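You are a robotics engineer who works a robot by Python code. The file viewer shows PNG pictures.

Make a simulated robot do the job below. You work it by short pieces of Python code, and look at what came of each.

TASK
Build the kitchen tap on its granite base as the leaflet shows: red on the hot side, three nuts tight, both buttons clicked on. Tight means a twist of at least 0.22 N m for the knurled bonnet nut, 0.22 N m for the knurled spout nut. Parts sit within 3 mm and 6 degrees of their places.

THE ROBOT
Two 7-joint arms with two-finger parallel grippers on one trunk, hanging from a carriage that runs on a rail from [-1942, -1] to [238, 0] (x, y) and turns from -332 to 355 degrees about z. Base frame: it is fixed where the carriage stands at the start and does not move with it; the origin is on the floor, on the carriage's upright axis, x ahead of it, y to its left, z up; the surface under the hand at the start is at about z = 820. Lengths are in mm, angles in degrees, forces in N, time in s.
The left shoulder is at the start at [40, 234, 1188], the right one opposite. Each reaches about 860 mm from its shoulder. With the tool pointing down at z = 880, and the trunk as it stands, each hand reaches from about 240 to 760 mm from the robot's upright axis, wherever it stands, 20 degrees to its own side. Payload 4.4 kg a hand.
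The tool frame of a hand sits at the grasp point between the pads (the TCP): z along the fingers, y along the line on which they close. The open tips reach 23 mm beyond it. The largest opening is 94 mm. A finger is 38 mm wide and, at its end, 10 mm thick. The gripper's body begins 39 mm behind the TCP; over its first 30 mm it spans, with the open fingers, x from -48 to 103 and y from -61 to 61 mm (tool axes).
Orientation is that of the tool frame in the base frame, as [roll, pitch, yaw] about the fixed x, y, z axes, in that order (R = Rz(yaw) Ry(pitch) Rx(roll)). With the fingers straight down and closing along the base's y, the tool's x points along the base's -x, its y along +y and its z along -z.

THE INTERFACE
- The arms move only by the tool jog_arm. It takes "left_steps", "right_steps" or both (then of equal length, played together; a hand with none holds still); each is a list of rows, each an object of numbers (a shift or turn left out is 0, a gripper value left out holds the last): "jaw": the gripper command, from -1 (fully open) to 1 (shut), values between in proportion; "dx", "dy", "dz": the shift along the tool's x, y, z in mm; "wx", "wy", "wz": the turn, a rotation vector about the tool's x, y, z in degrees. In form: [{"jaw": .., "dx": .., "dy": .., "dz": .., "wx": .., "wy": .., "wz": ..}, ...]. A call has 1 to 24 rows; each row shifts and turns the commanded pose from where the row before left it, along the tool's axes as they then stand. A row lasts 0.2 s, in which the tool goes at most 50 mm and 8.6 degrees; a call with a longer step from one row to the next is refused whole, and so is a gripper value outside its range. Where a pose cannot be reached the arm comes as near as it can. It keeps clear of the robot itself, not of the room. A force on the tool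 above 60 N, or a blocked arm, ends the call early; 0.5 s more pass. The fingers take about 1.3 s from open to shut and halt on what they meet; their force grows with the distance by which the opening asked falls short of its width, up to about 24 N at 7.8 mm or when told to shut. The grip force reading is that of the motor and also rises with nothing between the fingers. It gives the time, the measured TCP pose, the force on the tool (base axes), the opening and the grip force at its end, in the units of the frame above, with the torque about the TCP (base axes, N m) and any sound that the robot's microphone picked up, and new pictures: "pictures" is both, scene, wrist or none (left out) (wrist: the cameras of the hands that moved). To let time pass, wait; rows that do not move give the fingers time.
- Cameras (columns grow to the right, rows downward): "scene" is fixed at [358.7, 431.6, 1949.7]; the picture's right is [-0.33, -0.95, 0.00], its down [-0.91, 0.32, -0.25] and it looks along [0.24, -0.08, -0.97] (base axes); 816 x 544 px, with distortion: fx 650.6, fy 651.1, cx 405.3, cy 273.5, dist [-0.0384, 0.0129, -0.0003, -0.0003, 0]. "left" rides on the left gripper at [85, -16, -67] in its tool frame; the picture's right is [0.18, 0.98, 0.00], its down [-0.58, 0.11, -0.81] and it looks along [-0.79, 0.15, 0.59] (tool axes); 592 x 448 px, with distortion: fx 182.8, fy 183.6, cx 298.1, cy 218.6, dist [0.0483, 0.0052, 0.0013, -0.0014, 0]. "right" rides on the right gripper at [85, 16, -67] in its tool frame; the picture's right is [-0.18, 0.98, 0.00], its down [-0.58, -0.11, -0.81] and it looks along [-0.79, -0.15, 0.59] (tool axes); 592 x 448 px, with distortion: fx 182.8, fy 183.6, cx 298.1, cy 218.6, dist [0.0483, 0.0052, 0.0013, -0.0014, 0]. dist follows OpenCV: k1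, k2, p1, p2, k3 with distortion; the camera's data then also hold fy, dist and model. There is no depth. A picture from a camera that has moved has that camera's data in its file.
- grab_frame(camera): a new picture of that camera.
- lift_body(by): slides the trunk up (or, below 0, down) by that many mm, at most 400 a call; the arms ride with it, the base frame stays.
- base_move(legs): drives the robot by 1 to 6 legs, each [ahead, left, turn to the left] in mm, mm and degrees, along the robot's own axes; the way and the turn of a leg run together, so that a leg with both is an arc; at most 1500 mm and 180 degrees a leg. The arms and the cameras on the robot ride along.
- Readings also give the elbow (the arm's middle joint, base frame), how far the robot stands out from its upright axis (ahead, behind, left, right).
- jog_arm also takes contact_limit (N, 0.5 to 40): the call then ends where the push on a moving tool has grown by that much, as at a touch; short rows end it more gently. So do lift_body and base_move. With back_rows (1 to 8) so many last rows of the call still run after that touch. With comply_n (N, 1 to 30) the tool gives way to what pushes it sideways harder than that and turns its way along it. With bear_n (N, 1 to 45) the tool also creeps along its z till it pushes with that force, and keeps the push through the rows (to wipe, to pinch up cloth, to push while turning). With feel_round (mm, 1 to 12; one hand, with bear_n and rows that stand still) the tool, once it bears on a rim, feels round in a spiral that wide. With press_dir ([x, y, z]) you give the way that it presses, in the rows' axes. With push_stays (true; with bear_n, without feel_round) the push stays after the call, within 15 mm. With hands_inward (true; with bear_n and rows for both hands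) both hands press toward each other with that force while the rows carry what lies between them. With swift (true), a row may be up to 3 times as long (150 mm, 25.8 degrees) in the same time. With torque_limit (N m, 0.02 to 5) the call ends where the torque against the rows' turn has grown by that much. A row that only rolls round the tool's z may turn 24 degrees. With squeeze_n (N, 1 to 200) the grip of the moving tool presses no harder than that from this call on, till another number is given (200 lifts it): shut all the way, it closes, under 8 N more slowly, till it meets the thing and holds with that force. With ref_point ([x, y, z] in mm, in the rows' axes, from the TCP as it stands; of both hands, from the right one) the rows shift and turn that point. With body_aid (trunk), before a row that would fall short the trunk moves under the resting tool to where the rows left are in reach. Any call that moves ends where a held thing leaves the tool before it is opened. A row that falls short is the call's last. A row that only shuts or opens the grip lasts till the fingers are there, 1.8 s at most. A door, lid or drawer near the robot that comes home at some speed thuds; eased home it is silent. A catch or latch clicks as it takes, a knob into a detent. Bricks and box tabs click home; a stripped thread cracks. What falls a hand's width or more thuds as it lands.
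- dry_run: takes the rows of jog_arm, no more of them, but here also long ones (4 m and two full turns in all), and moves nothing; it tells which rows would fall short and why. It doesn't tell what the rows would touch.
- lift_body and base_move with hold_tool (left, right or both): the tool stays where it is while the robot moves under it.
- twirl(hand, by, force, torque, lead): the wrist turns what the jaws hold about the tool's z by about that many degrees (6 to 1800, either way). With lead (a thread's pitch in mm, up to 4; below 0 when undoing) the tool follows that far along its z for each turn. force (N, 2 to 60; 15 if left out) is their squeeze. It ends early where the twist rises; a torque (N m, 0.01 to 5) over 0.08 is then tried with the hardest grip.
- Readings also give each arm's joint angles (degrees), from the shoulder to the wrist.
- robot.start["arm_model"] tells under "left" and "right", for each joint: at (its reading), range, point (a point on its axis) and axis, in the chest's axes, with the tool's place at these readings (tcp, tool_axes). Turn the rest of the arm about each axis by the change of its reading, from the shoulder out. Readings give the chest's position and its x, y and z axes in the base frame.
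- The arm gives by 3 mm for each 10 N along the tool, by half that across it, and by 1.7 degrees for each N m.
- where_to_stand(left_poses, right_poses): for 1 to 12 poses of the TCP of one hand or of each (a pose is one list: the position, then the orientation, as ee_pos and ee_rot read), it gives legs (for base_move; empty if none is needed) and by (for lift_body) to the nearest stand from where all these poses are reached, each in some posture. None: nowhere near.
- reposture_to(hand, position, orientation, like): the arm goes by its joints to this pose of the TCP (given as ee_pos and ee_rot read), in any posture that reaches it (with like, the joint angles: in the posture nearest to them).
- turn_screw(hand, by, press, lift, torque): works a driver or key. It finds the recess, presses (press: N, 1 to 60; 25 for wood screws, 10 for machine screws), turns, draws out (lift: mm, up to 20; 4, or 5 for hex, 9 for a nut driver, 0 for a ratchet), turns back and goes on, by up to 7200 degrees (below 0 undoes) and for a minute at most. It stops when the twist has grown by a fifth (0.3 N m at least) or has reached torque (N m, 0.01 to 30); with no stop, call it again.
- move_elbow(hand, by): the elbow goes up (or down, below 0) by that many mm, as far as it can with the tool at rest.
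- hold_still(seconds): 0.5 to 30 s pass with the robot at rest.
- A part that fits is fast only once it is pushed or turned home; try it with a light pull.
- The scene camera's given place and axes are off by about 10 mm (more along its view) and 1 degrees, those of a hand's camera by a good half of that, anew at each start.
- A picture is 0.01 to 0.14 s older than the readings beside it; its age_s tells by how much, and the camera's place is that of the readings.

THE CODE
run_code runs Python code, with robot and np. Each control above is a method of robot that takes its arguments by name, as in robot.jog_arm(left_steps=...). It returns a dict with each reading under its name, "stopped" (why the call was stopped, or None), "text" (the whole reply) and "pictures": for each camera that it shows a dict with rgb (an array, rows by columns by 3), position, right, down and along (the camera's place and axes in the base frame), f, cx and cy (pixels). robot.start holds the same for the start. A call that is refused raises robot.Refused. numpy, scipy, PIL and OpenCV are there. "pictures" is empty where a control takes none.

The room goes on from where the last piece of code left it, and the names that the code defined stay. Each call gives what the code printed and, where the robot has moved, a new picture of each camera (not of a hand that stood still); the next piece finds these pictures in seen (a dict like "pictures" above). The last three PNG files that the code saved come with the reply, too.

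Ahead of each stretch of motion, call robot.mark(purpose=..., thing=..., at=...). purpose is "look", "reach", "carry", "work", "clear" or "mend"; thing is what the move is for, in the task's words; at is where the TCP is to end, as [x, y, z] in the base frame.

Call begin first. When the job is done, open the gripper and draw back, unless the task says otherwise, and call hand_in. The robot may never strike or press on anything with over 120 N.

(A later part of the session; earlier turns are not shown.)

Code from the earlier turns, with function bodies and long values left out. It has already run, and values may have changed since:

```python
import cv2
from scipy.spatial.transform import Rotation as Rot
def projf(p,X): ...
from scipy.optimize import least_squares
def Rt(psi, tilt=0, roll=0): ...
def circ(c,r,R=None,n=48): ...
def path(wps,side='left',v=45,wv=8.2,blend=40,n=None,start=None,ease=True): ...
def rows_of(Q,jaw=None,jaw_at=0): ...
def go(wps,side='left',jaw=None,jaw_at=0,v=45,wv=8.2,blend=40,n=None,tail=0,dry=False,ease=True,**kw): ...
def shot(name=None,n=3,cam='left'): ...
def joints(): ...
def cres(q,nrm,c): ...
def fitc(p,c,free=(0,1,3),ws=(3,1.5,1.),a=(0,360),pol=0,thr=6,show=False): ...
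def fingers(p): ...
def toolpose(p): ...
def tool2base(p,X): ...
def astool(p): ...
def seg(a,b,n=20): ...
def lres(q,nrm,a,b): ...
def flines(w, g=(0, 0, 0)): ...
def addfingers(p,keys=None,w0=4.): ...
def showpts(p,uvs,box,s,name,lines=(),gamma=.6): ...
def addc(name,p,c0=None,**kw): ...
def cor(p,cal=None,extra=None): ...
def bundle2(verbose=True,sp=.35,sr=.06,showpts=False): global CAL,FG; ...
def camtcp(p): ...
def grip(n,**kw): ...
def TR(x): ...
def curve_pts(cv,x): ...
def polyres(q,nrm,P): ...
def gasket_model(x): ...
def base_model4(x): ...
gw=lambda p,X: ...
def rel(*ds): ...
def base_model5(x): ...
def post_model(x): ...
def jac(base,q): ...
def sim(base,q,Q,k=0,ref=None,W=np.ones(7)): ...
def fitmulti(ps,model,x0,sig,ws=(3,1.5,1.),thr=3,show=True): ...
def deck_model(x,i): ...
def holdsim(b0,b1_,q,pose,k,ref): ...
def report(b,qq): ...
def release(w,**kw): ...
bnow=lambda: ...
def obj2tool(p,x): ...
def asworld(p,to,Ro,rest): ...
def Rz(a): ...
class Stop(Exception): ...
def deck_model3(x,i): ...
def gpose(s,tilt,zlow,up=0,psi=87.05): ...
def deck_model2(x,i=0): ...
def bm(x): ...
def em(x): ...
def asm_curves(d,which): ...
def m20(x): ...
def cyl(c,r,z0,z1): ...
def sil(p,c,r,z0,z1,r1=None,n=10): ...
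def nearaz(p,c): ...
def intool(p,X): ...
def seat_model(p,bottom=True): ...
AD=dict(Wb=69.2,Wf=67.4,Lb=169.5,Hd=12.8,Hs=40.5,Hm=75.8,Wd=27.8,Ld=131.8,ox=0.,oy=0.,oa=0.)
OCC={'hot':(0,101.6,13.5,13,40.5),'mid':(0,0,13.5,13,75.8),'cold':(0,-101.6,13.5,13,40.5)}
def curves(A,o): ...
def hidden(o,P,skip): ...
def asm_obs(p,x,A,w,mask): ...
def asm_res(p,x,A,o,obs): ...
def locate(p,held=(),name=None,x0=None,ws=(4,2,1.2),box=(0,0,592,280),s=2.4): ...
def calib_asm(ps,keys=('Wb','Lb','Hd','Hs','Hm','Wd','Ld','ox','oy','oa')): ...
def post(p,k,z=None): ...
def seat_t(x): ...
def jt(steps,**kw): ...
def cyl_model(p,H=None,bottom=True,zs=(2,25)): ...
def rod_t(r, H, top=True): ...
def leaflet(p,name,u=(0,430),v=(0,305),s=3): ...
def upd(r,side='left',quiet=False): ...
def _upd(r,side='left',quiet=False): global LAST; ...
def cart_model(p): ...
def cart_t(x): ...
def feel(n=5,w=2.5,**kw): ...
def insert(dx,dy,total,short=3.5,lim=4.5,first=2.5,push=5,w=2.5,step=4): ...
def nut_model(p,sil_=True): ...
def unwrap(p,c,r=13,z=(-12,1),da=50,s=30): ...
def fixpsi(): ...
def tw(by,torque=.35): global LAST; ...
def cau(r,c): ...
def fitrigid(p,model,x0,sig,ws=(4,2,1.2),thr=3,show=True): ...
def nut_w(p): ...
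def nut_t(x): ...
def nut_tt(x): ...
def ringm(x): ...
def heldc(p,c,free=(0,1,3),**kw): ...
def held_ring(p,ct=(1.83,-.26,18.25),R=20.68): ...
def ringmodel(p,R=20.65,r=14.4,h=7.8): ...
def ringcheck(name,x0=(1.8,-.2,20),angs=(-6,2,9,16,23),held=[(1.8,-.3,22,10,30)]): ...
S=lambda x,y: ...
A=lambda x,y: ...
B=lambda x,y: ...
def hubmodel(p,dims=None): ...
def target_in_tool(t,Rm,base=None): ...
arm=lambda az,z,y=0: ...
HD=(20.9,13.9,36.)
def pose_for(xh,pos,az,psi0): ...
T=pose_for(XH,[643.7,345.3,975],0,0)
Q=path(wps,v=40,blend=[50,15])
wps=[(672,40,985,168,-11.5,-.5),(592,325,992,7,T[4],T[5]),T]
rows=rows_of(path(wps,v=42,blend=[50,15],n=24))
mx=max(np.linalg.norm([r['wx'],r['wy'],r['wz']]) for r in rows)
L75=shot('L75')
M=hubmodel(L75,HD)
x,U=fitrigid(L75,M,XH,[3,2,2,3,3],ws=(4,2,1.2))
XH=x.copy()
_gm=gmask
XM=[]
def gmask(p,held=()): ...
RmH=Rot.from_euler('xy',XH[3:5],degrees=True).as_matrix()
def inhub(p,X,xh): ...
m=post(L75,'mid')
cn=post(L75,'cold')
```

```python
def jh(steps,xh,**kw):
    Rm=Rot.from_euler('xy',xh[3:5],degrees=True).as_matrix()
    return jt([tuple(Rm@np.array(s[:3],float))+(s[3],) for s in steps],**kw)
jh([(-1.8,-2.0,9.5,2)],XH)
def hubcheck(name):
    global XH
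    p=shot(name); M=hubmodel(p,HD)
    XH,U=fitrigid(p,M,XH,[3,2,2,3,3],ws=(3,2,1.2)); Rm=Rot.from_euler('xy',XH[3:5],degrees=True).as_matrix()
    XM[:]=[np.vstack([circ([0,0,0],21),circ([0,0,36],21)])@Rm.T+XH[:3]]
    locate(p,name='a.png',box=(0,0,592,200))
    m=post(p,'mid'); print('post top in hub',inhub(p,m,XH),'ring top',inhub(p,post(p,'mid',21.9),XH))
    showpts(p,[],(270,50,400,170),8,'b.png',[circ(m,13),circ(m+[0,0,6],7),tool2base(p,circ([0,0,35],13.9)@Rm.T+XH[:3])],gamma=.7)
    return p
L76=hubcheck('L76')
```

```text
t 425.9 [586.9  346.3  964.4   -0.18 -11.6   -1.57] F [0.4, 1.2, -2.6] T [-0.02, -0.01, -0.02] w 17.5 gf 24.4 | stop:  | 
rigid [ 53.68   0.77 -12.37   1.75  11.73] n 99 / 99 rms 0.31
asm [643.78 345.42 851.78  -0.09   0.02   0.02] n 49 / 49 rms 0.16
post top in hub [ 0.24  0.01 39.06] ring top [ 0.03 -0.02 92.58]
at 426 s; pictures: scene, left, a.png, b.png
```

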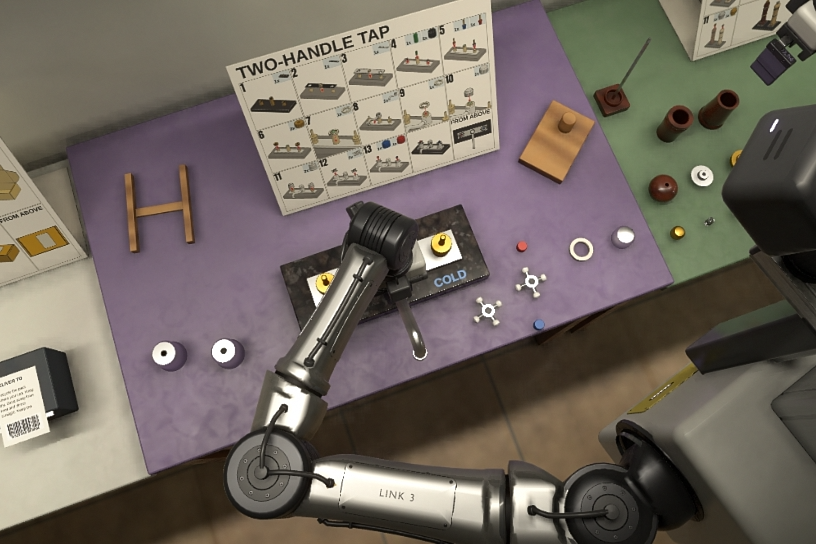

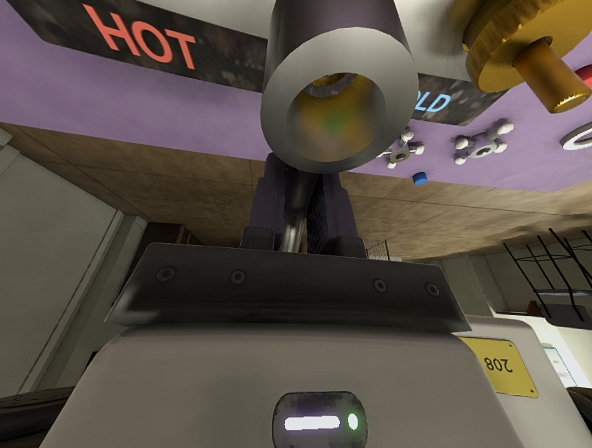

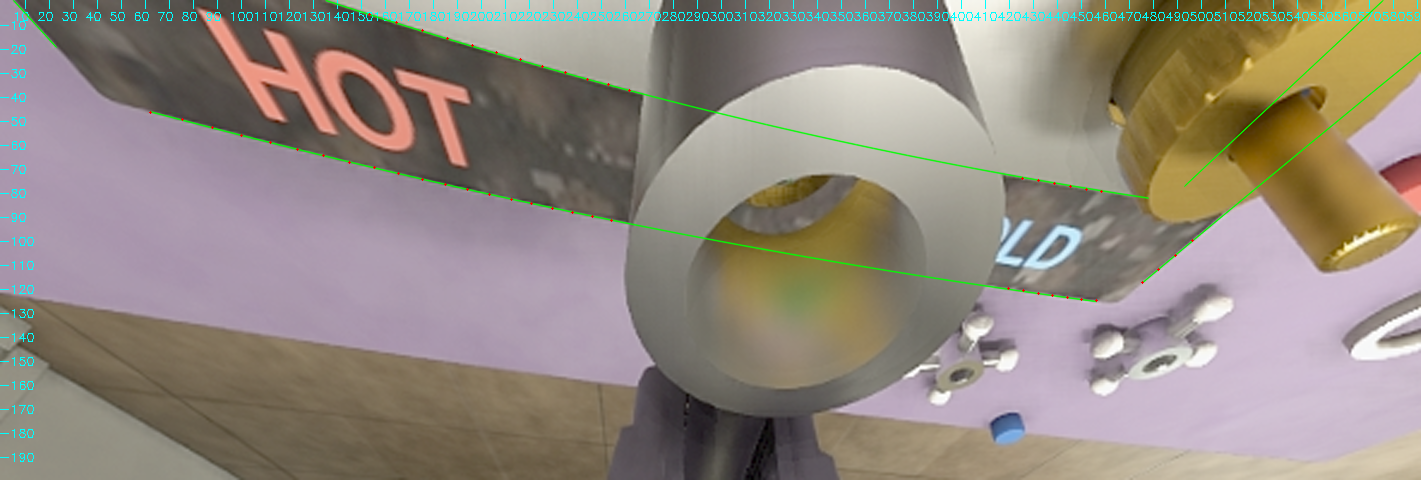

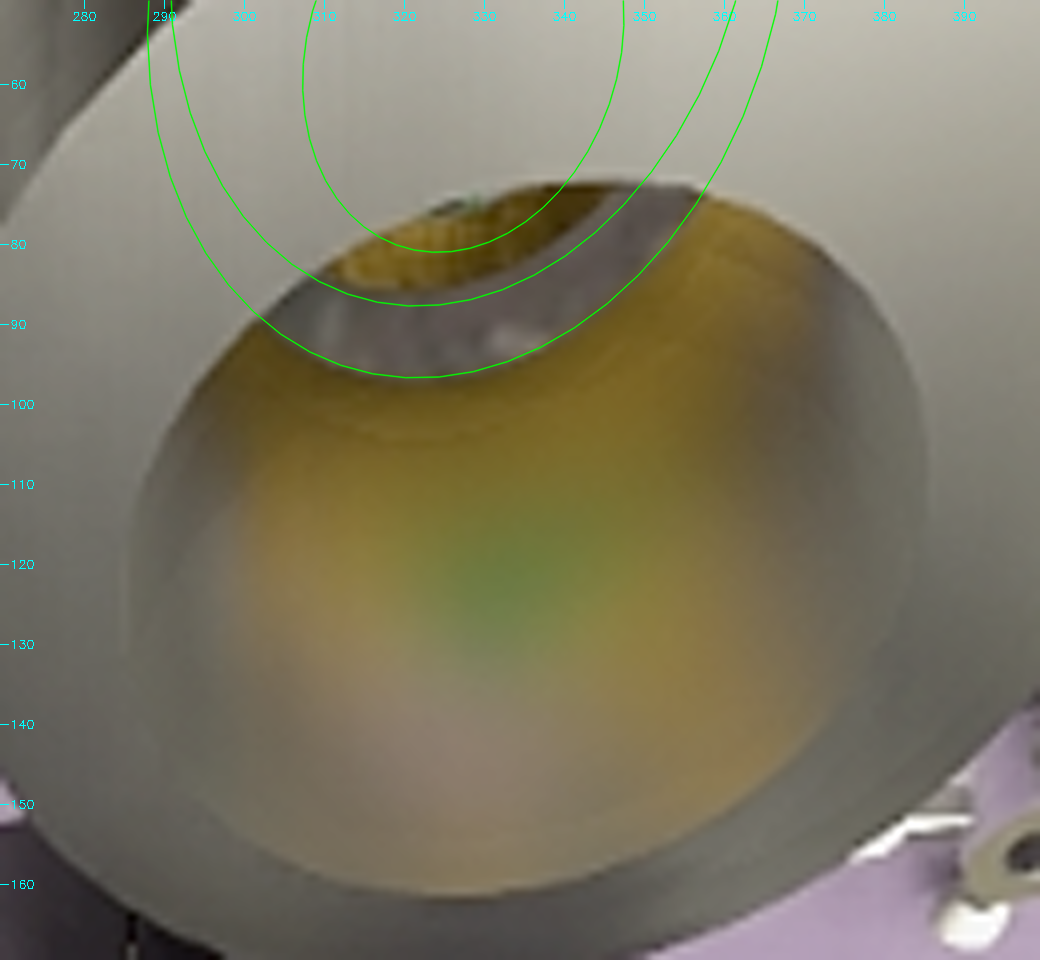

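```python
r=jh([(0.1,0,9,3)],XH,contact_limit=3)
L77=hubcheck('L77')
```

```text
t 426.9 [587.6  347.3  954.6   -0.18 -11.6   -1.57] F [-0.2, 0.9, -3.6] T [0.02, 0.0, -0.02] w 17.5 gf 24.2 | stop:  | 
rigid [ 53.68   0.76 -12.35   1.71  11.72] n 97 / 97 rms 0.27
asm [643.18 345.95 851.31  -0.11   0.     0.06] n 53 / 53 rms 0.17
post top in hub [ 0.38  0.57 29.46] ring top [ 0.19  0.63 82.98]
at 427 s; pictures: scene, left, a.png, b.png
```

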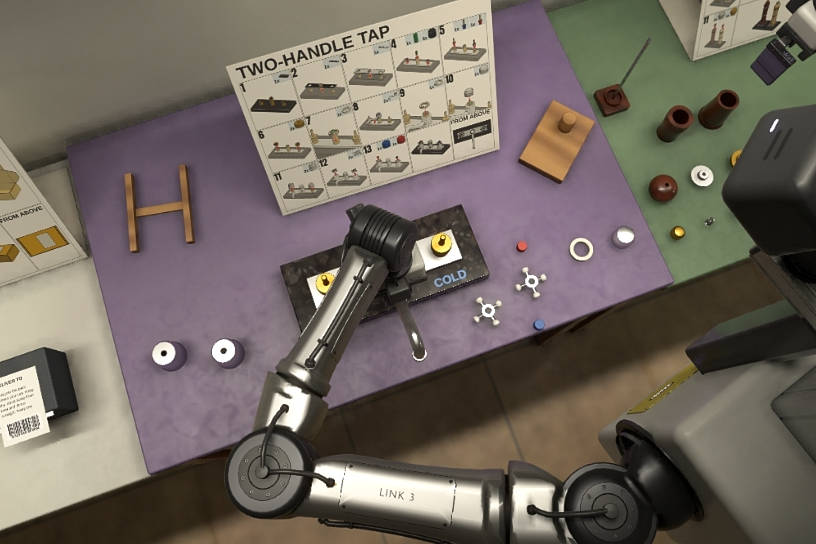

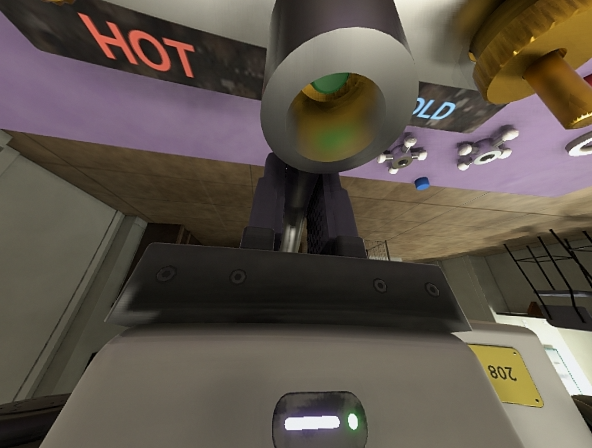

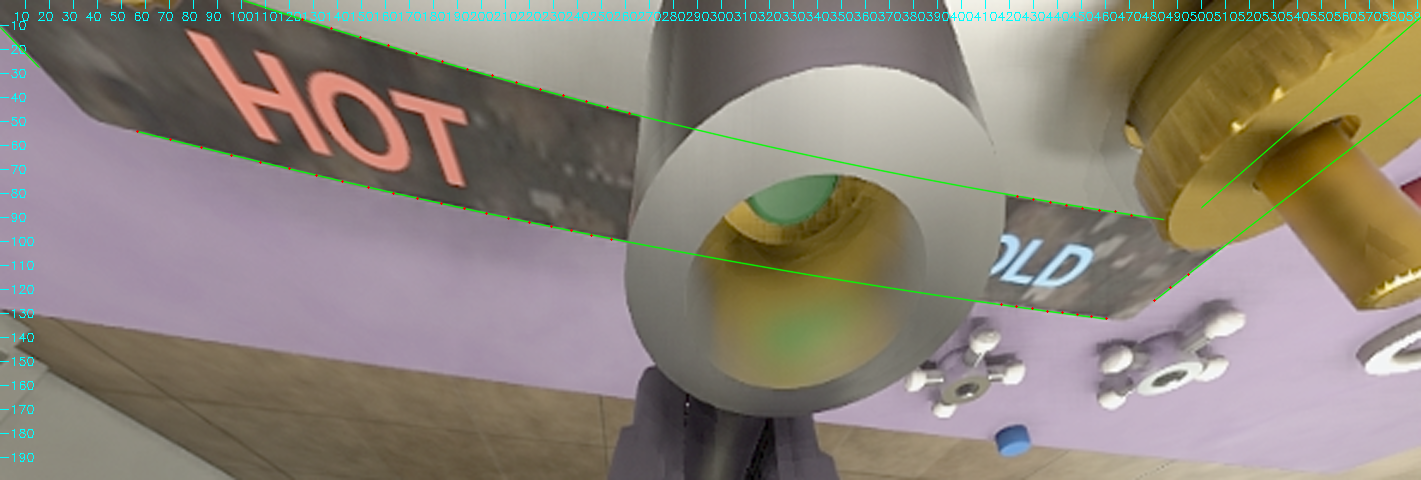

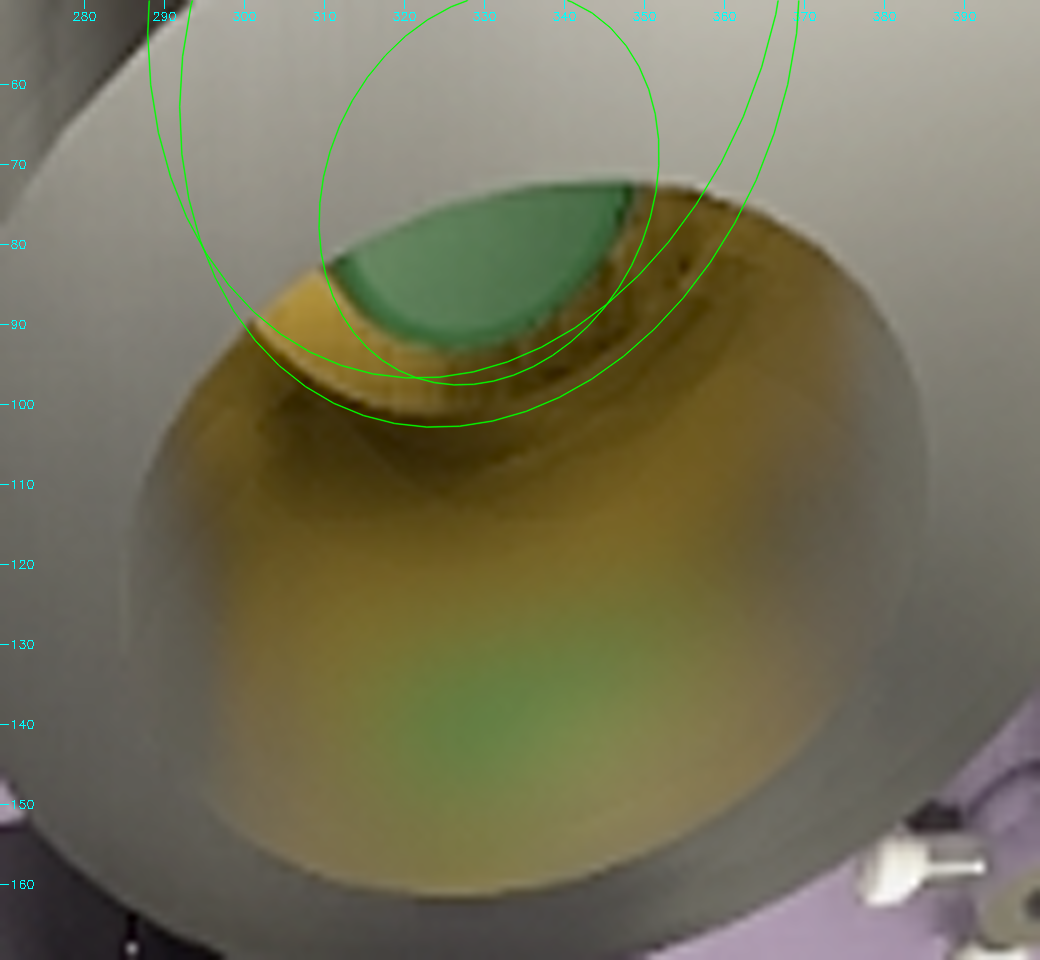

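```python
r=jh([(0.3,0.5,10,2),(0,0,34,4),(0,0,4,2)],XH,contact_limit=4)
L78=hubcheck('L78')
```

```text
t 429.8 [587.7  346.6  909.    -0.18 -11.6   -1.57] F [0.5, 0.0, -2.4] T [0.03, -0.05, 0.0] w 17.5 gf 24.1 | stop: stopped in row 8 (left hand): the force on the tool changed by as much as was asked | 
rigid [ 53.66   0.7  -12.44   1.6   11.77] n 69 / 80 rms 0.32
asm [642.16 345.6  851.36  -0.01  -0.01   0.06] n 59 / 59 rms 0.16
post top in hub [  0.23  -0.03 -16.15] ring top [-0.07 -0.13 37.37]
at 430 s; pictures: scene, left, a.png, b.png
```

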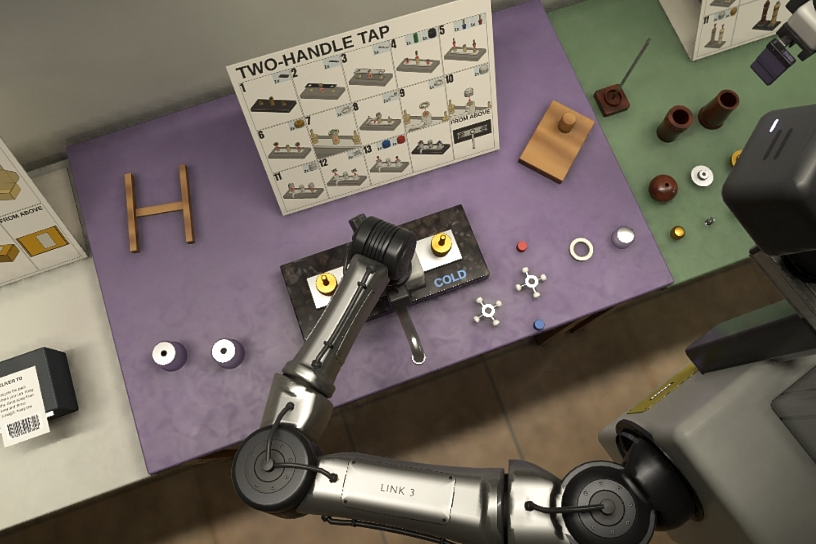

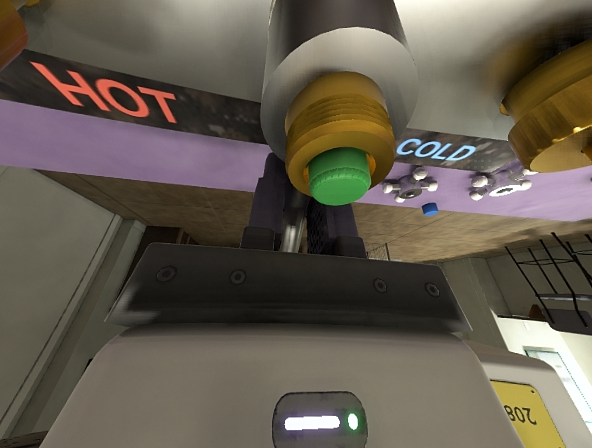

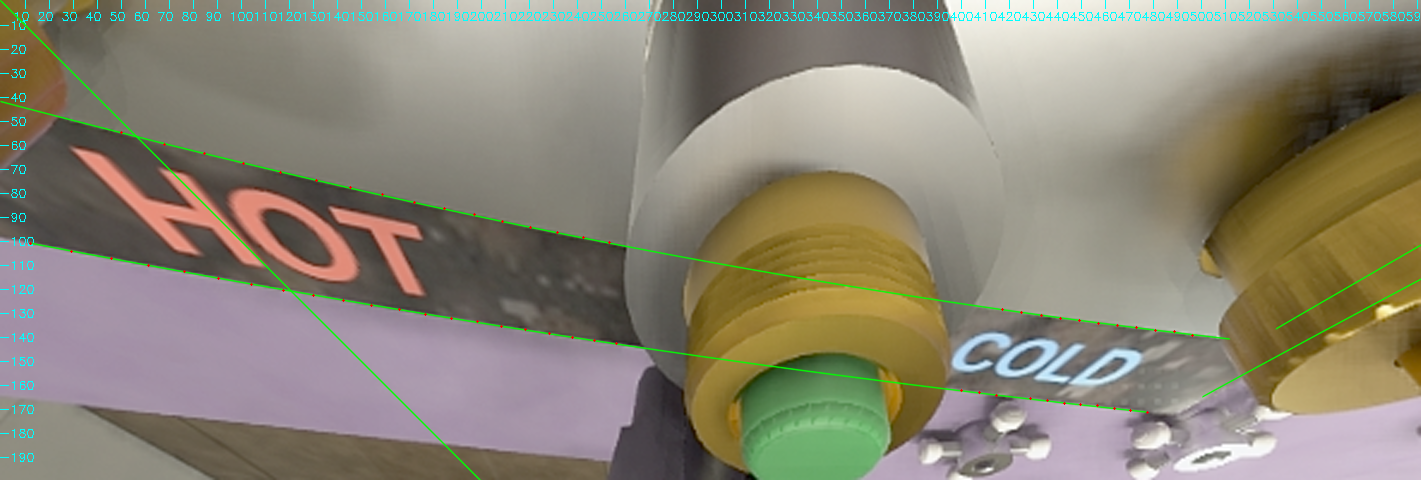

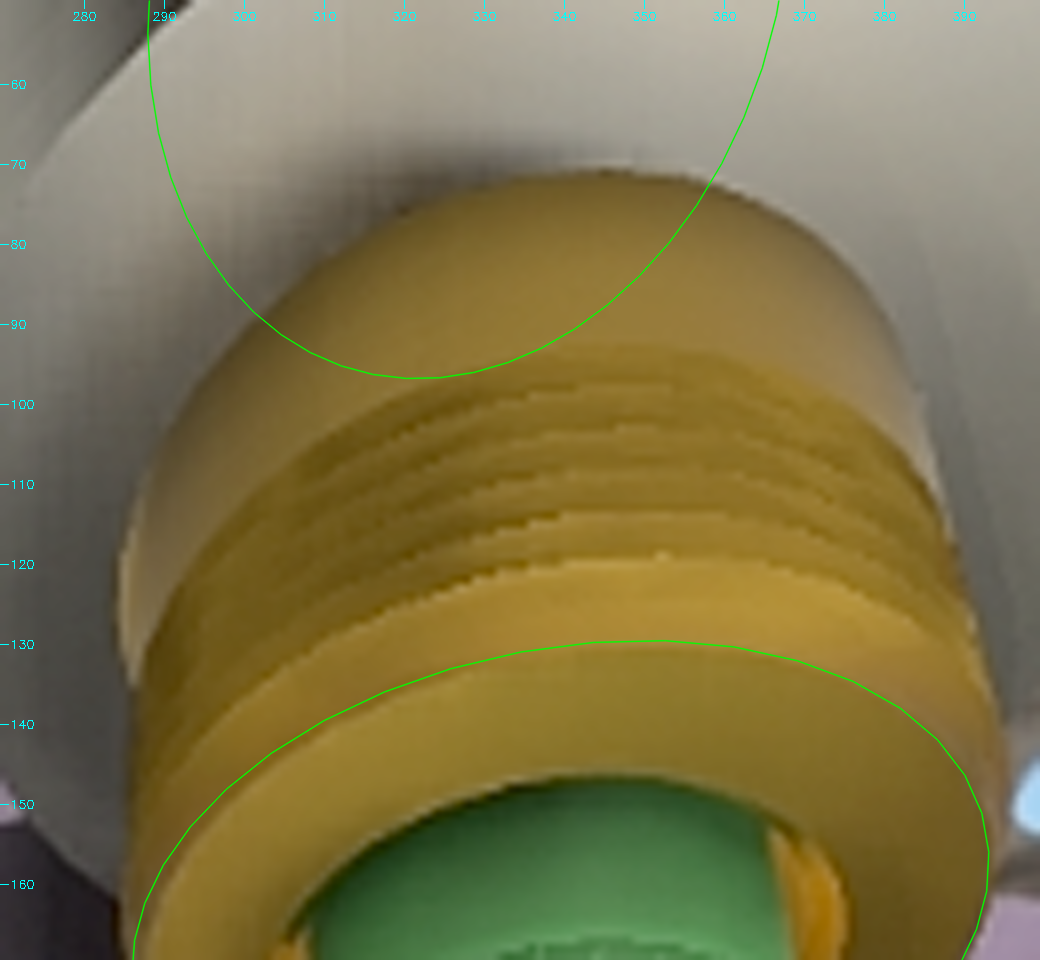

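```python
robot.mark(purpose='clear',thing='spout',at=[587,346,960])
release(32)
XM[:]=[]
robot.mark(purpose='reach',thing='second white ring',at=[568,-2.6,845])
wps=[(588,346,965,0,-10,-1),(572,120,945,0,-2,0),(568,-2.6,905,0,0,0),(568,-2.6,863,0,0,0)]
go(wps,jaw=60,jaw_at=3,blend=[20,60,30],v=40,dry=True)
go(wps,jaw=60,jaw_at=3,blend=[20,60,30],v=40); joints()
L79=shot('L79')
c,u=fitc(L79,[568.3,-2.6,828.3,20.8],ws=(6,3,1.5,1),show=True); c2,u2=fitc(L79,[c[0],c[1],828.3,14.5],ws=(3,1.5,1),show=True)
showpts(L79,[u,u2],(200,60,400,260),5,'a.png',[circ(c[:3],c[3]),circ(c2[:3],c2[3])])
print(intool(L79,c[:3]))
c3,u3=fitc(L79,[c[0],c[1],828.3,20.75],free=(0,1,2),ws=(2,1),show=True); print(intool(L79,c3[:3]))
```

```text
t 430.6 [587.6  346.6  909.    -0.18 -11.6   -1.57] F [-0.6, -0.6, 0.6] T [0.0, -0.03, 0.03] w 31.5 gf 0.0 | stop:  | 
13 rows: every row is in reach
t 433.6 [568.4  -3.4 863.7  -0.1  -0.2  -0.1] F [1.2, 0.2, 0.4] T [0.0, 0.0, 0.0] w 59.6 gf 0.2 | stop:  | 
[68.0, 4.2, -96.8, 109.1, 66.8, -89.5, -88.7] elbow [547.7, 323.8, 1041.8] chest [234.7, -0.0, 1184.0] [237.6, -1.2, 14.8]
fit [567.18  -1.8  828.3   20.86] n 38 / 41 rms 0.17
fit [567.17  -1.86 828.3   14.54] n 33 / 38 rms 0.25
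[-1.98 -2.26 34.91]
fit [567.62  -1.74 828.84  20.75] n 38 / 41 rms 0.17
[-1.54 -2.32 34.37]
at 434 s; pictures: scene, left, a.png
```

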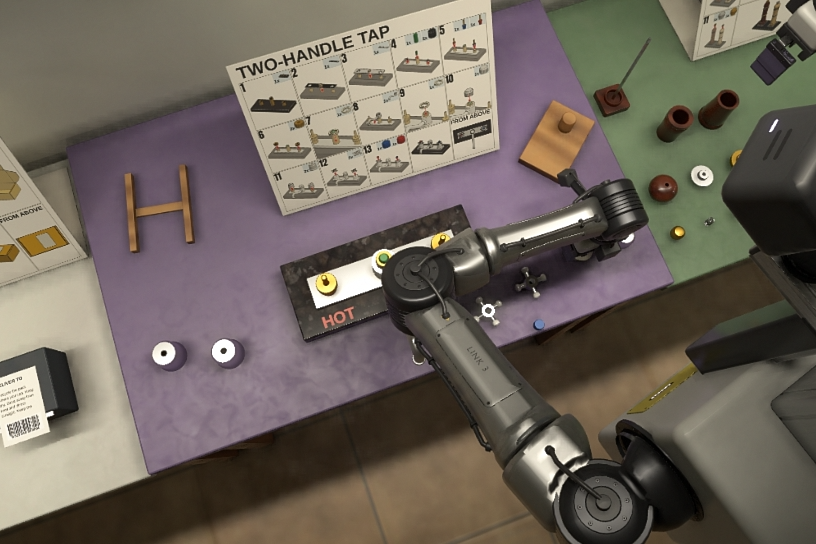

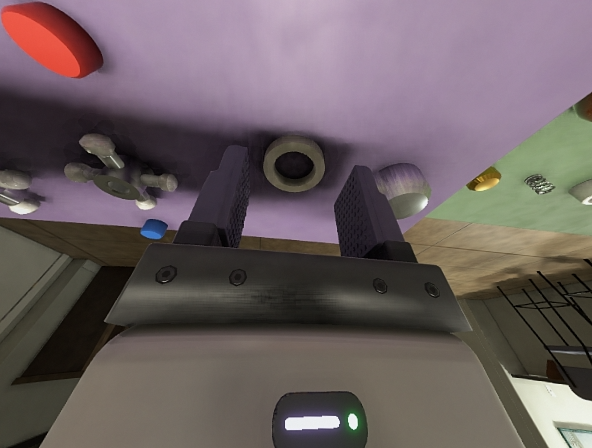

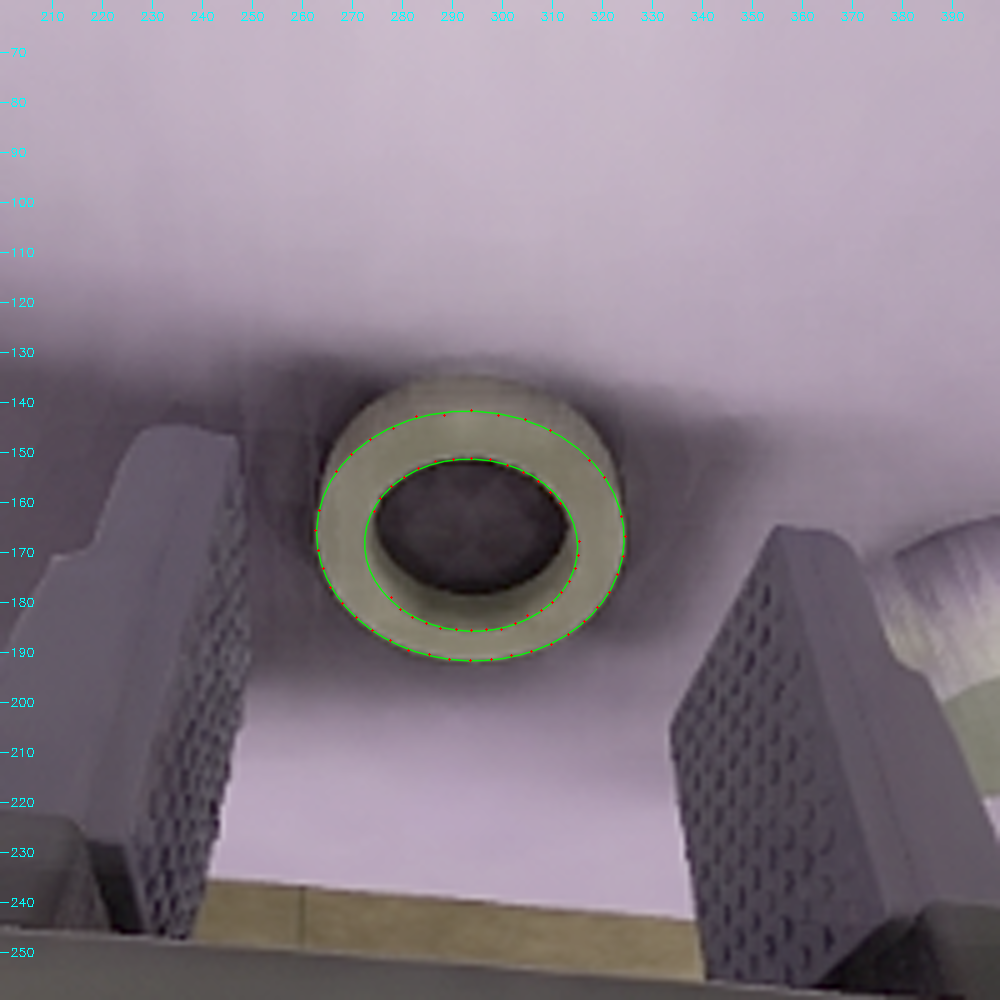

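```python
jt([(-1.5,-2.15,17.0,2)])
L80=shot('L80')
t=tool2base(L80,[0,0,17.4]); c3,u3=fitc(L80,[t[0],t[1],t[2],20.75],free=(0,1,2),ws=(4,2,1),show=True); ct=intool(L80,c3[:3]); print(ct)
if ct[2]<19.5 and abs(ct[1])<2.5 and abs(ct[0])<4:
    grip(20)
    L81=shot('L81'); M=ringmodel(L81,20.75,14.45,7.9); x,U=fitrigid(L81,M,[ct[0],-.2,ct[2]+3.9,0,0],[1.5,.5,1.5,1,2],ws=(3,2,1.2))
    showpts(L81,U,(240,130,360,230),8,'a.png',[P for P,_ in M(x)])
```

```text
t 434.4 [567.4  -0.9 845.4  -0.1  -0.2  -0.1] F [-0.8, 0.3, -0.5] T [-0.02, 0.0, 0.03] w 59.6 gf 0.1 | stop:  | 
fit [568.53  -1.26 828.22  20.75] n 33 / 34 rms 0.11
[ 0.18  1.04 16.68]
t 435.6 [565.9  -1.1 844.3  -0.1  -0.2   0. ] F [0.1, -0.6, -0.4] T [-0.01, -0.04, -0.02] w 40.3 gf 18.6 | stop:  | 
rigid [ 0.66 -0.12 20.4  -0.16 -0.19] n 85 / 96 rms 0.29
at 436 s; pictures: scene, left, a.png
```

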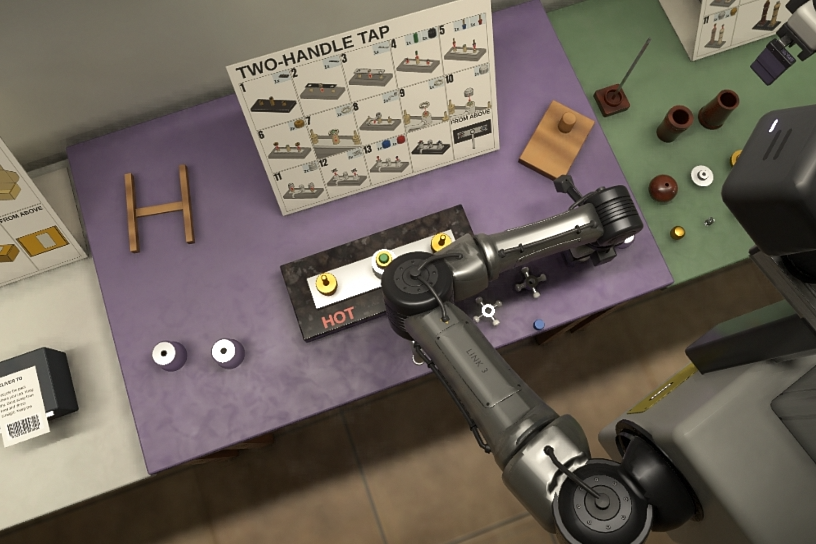

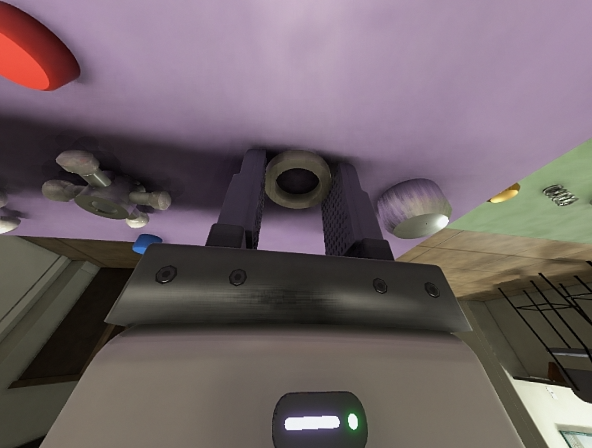

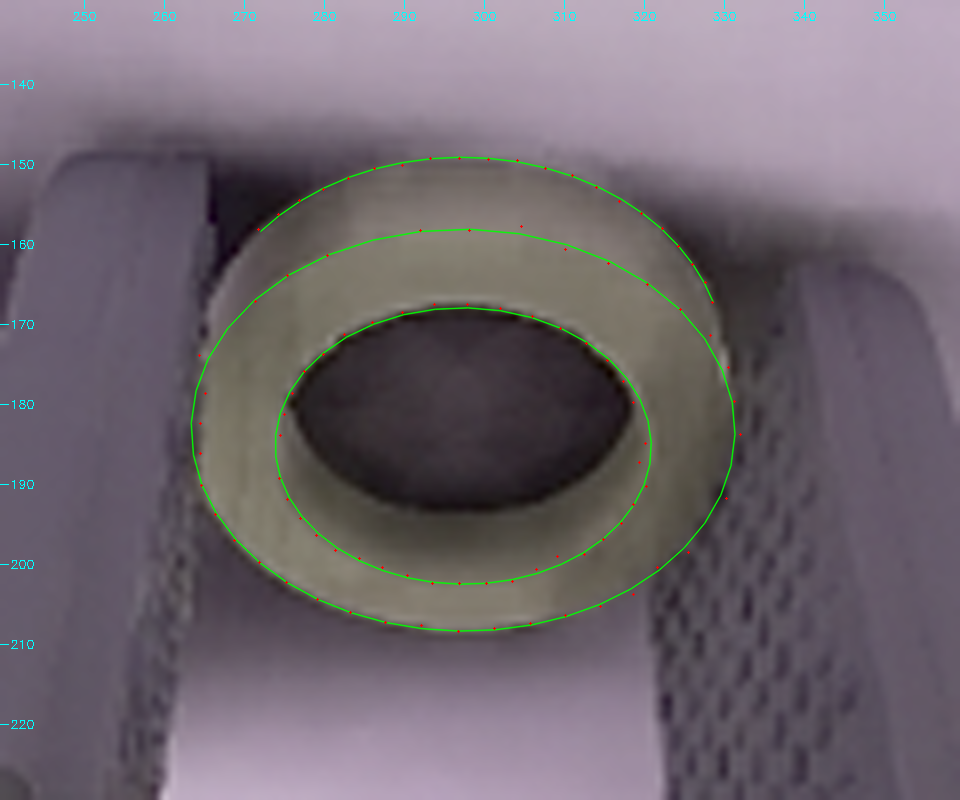

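```python
robot.mark(purpose='carry',thing='second white ring',at=[643,345.3,935])
OCC['hub']=(0,0,22,13,59)
wps=[(568,5,950,0),(632,315,992,0),(643,345.3,961,0)]
go(wps,blend=[60,22],v=40); joints()
def ringcheck(name,x0=(.6,-.1,20.4),angs=(0,)):
    p=shot(name); XM[:]=[np.array([[x,y,z] for x in(-25,-190) for y in(-11,11) for z in (0,75)],float)+[0,0,p['r']['left_ee_pos'][2]-953]]
    locate(p,held=[(x0[0],x0[1],22,15,26)],name='b.png'); XM[:]=[]
    m=post(p,'mid'); print('post',intool(p,m))
    M=ringmodel(p,20.75,14.45,7.9)
    res=[fitrigid(p,M,list(x0)+[0,a],[1.5,.5,.7,2,10],ws=(3,2,1.2),show=False) for a in angs]
    x,U=max(res,key=lambda t:sum(len(u) for u in t[1])); print('ring',x,[sum(len(u) for u in t[1]) for t in res])
    showpts(p,U,(240,110,360,230),8,'a.png',[P for P,_ in M(x)]+[circ(m,13)])
    return p,x
L82,x=ringcheck('L82')
```

```text
t 438.8 [642.1 345.  962.6  -0.2   0.3   0.1] F [0.7, -0.5, -0.3] T [0.02, -0.03, 0.02] w 40.4 gf 19.8 | stop:  | 
[78.1, 49.9, -84.3, 112.0, 81.3, -89.4, -133.3] elbow [394.9, 562.1, 1129.9] chest [234.6, -1.3, 1183.3] [237.6, -1.2, 14.8]
asm [644.03 344.32 851.77   0.05  -0.03   0.06] n 141 / 141 rms 0.16
post [ 1.17  0.1  36.16]
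ring [ 0.66 -0.15 20.44 -0.17  0.01] [99]
at 439 s; pictures: scene, left, b.png, a.png
```

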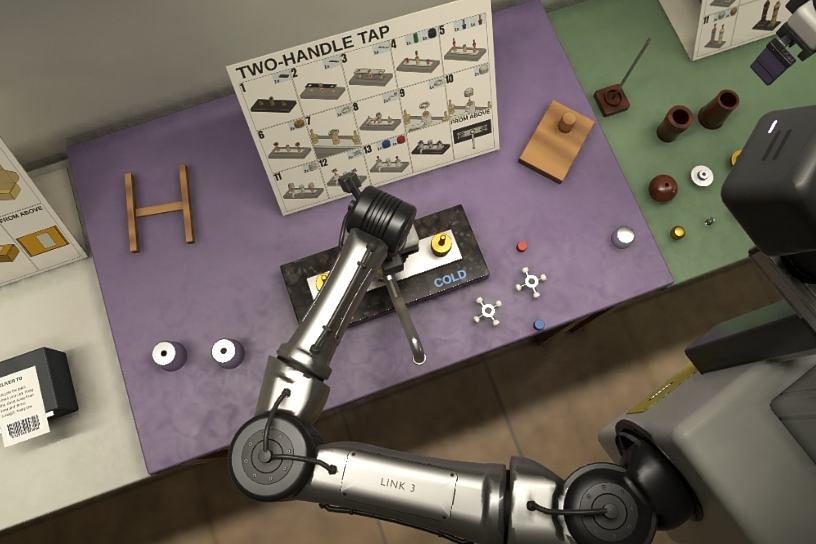

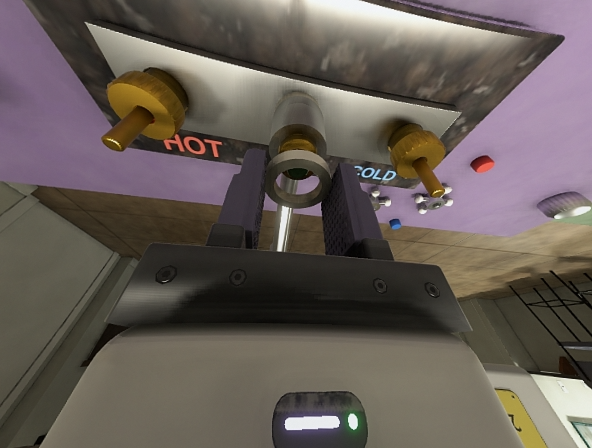

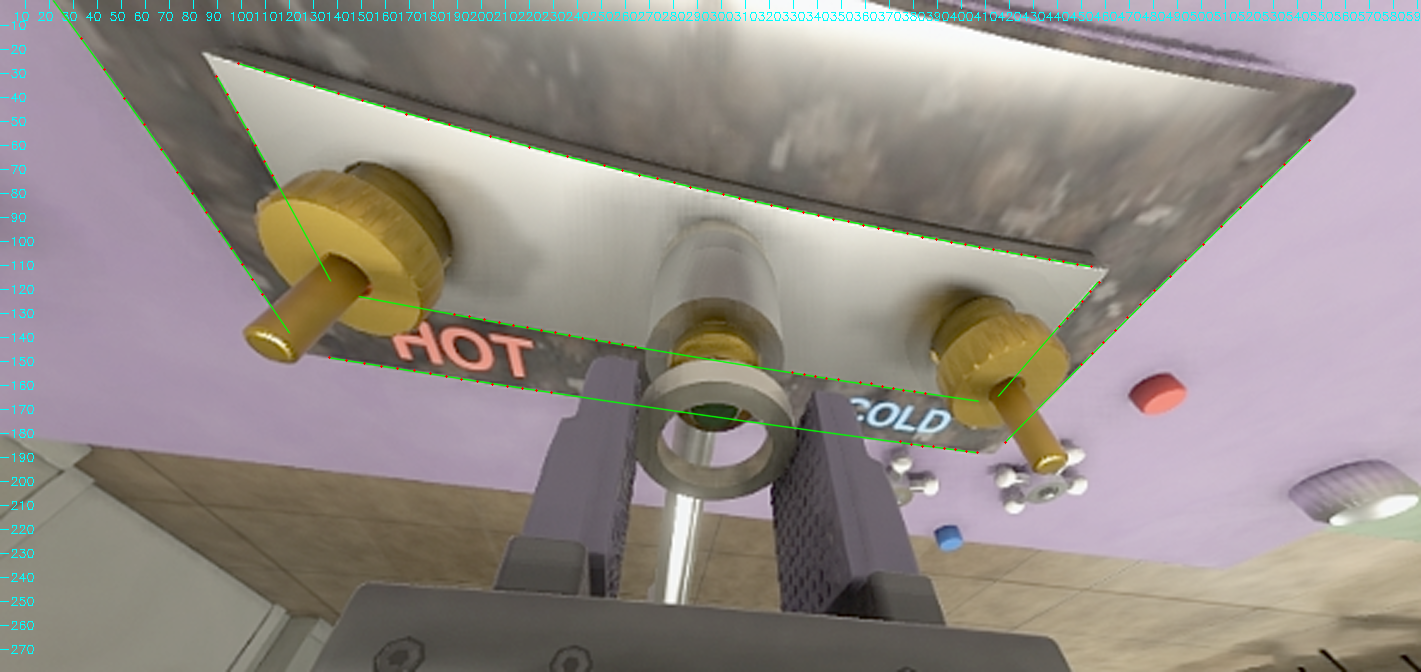

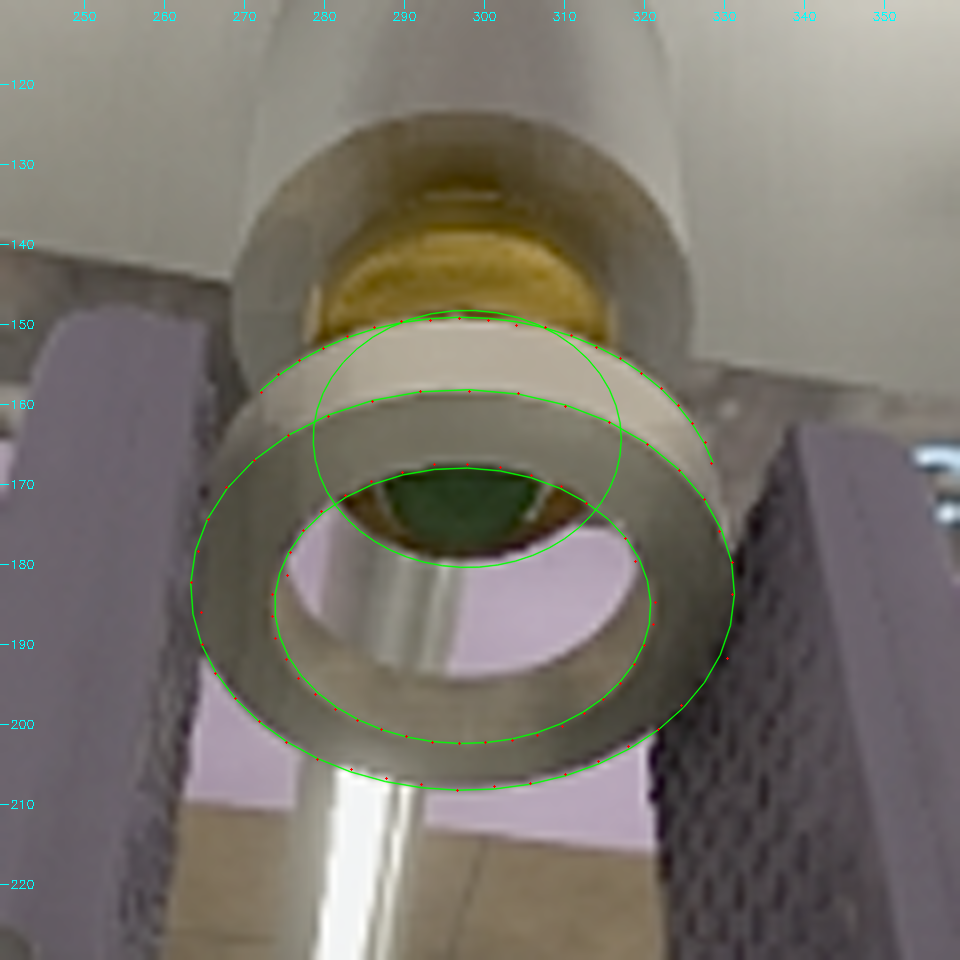

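```python
jt([(.5,.25,10.2,2)])
L83,x=ringcheck('L83')
```

```text
t 439.6 [642.  346.1 953.1  -0.3   0.3   0.1] F [0.9, -0.7, -0.3] T [-0.02, 0.01, -0.01] w 40.4 gf 19.6 | stop:  | 
asm [643.21 345.46 851.72  -0.04   0.03   0.03] n 128 / 129 rms 0.18
post [ 0.49  0.49 26.45]
ring [ 0.65 -0.13 20.5  -0.19 -0.05] [98]
at 440 s; pictures: scene, left, b.png, a.png
```

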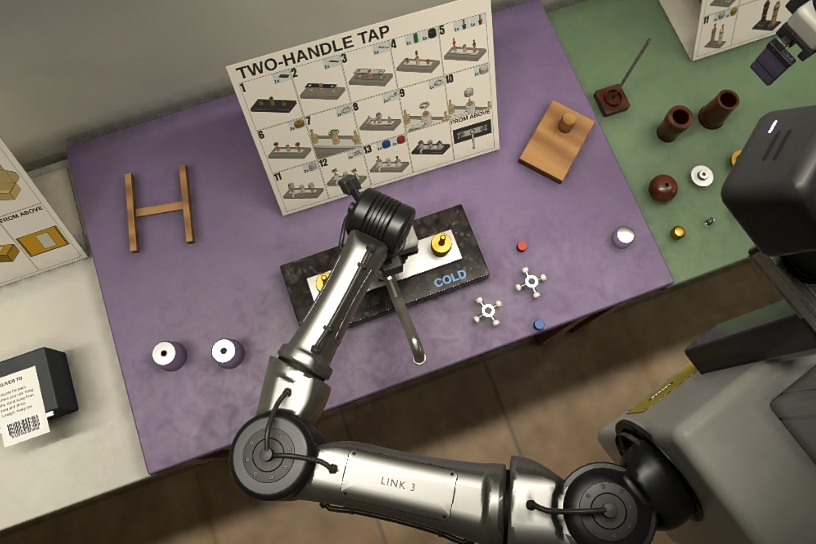

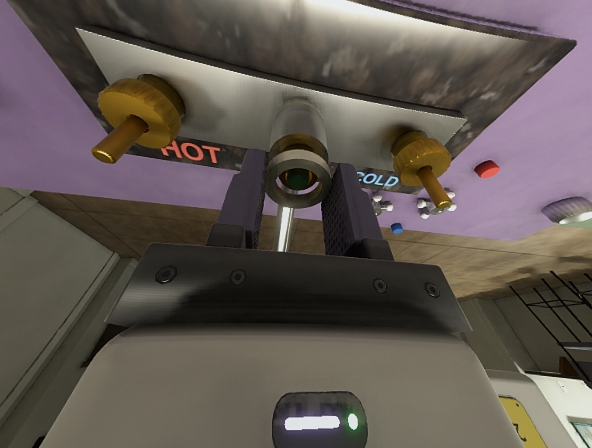

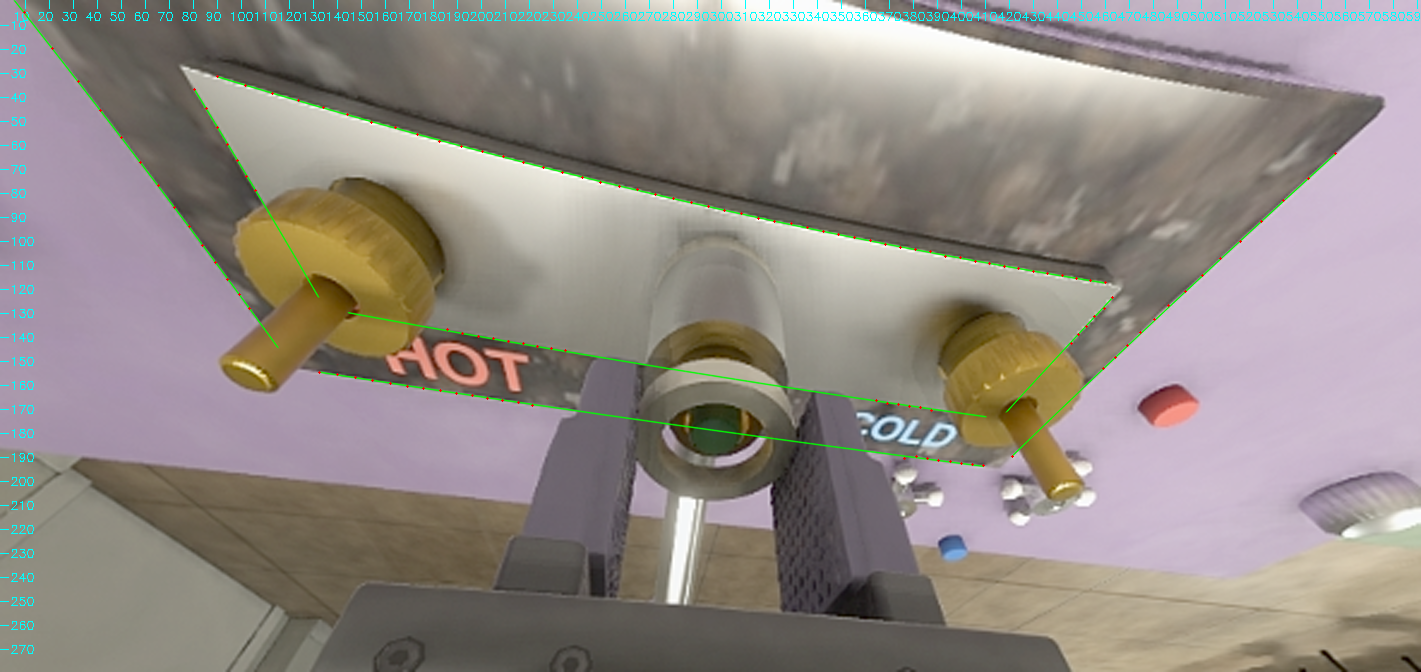

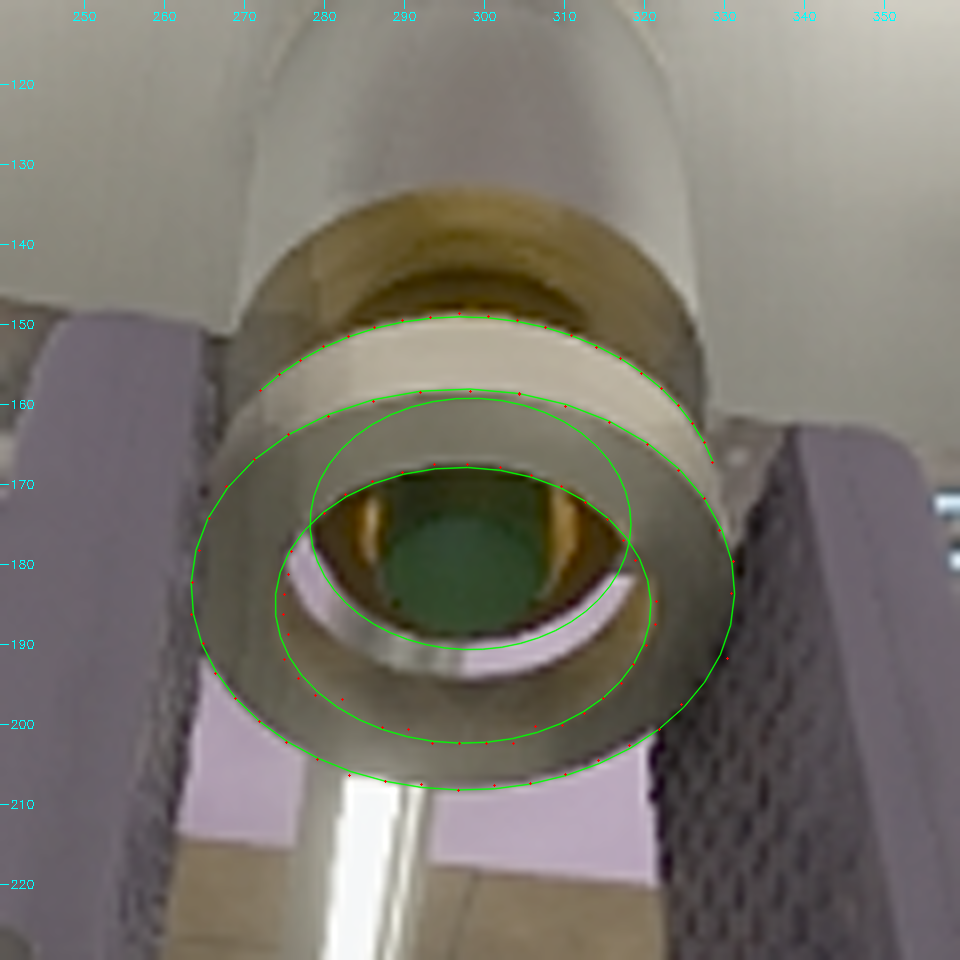

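```python
r=jt([(0,.5,6,2),(0,0,10,2),(0,0,3,2)],contact_limit=4)
L84,x=ringcheck('L84',angs=(-12,0,12))
```

```text
t 441.6 [643.9 345.6 936.2   0.    0.4   0.2] F [-0.1, 0.6, 1.6] T [-0.06, -0.03, -0.01] w 40.4 gf 19.2 | stop: stopped in row 6 (left hand): the force on the tool changed by as much as was asked | 
asm [643.65 344.89 851.17  -0.03  -0.03  -0.04] n 119 / 119 rms 0.19
post [-0.72  0.23  9.05]
ring [ 0.7  -0.2  20.4   0.07  0.37] [84, 82, 71]
at 442 s; pictures: scene, left, b.png, a.png
```

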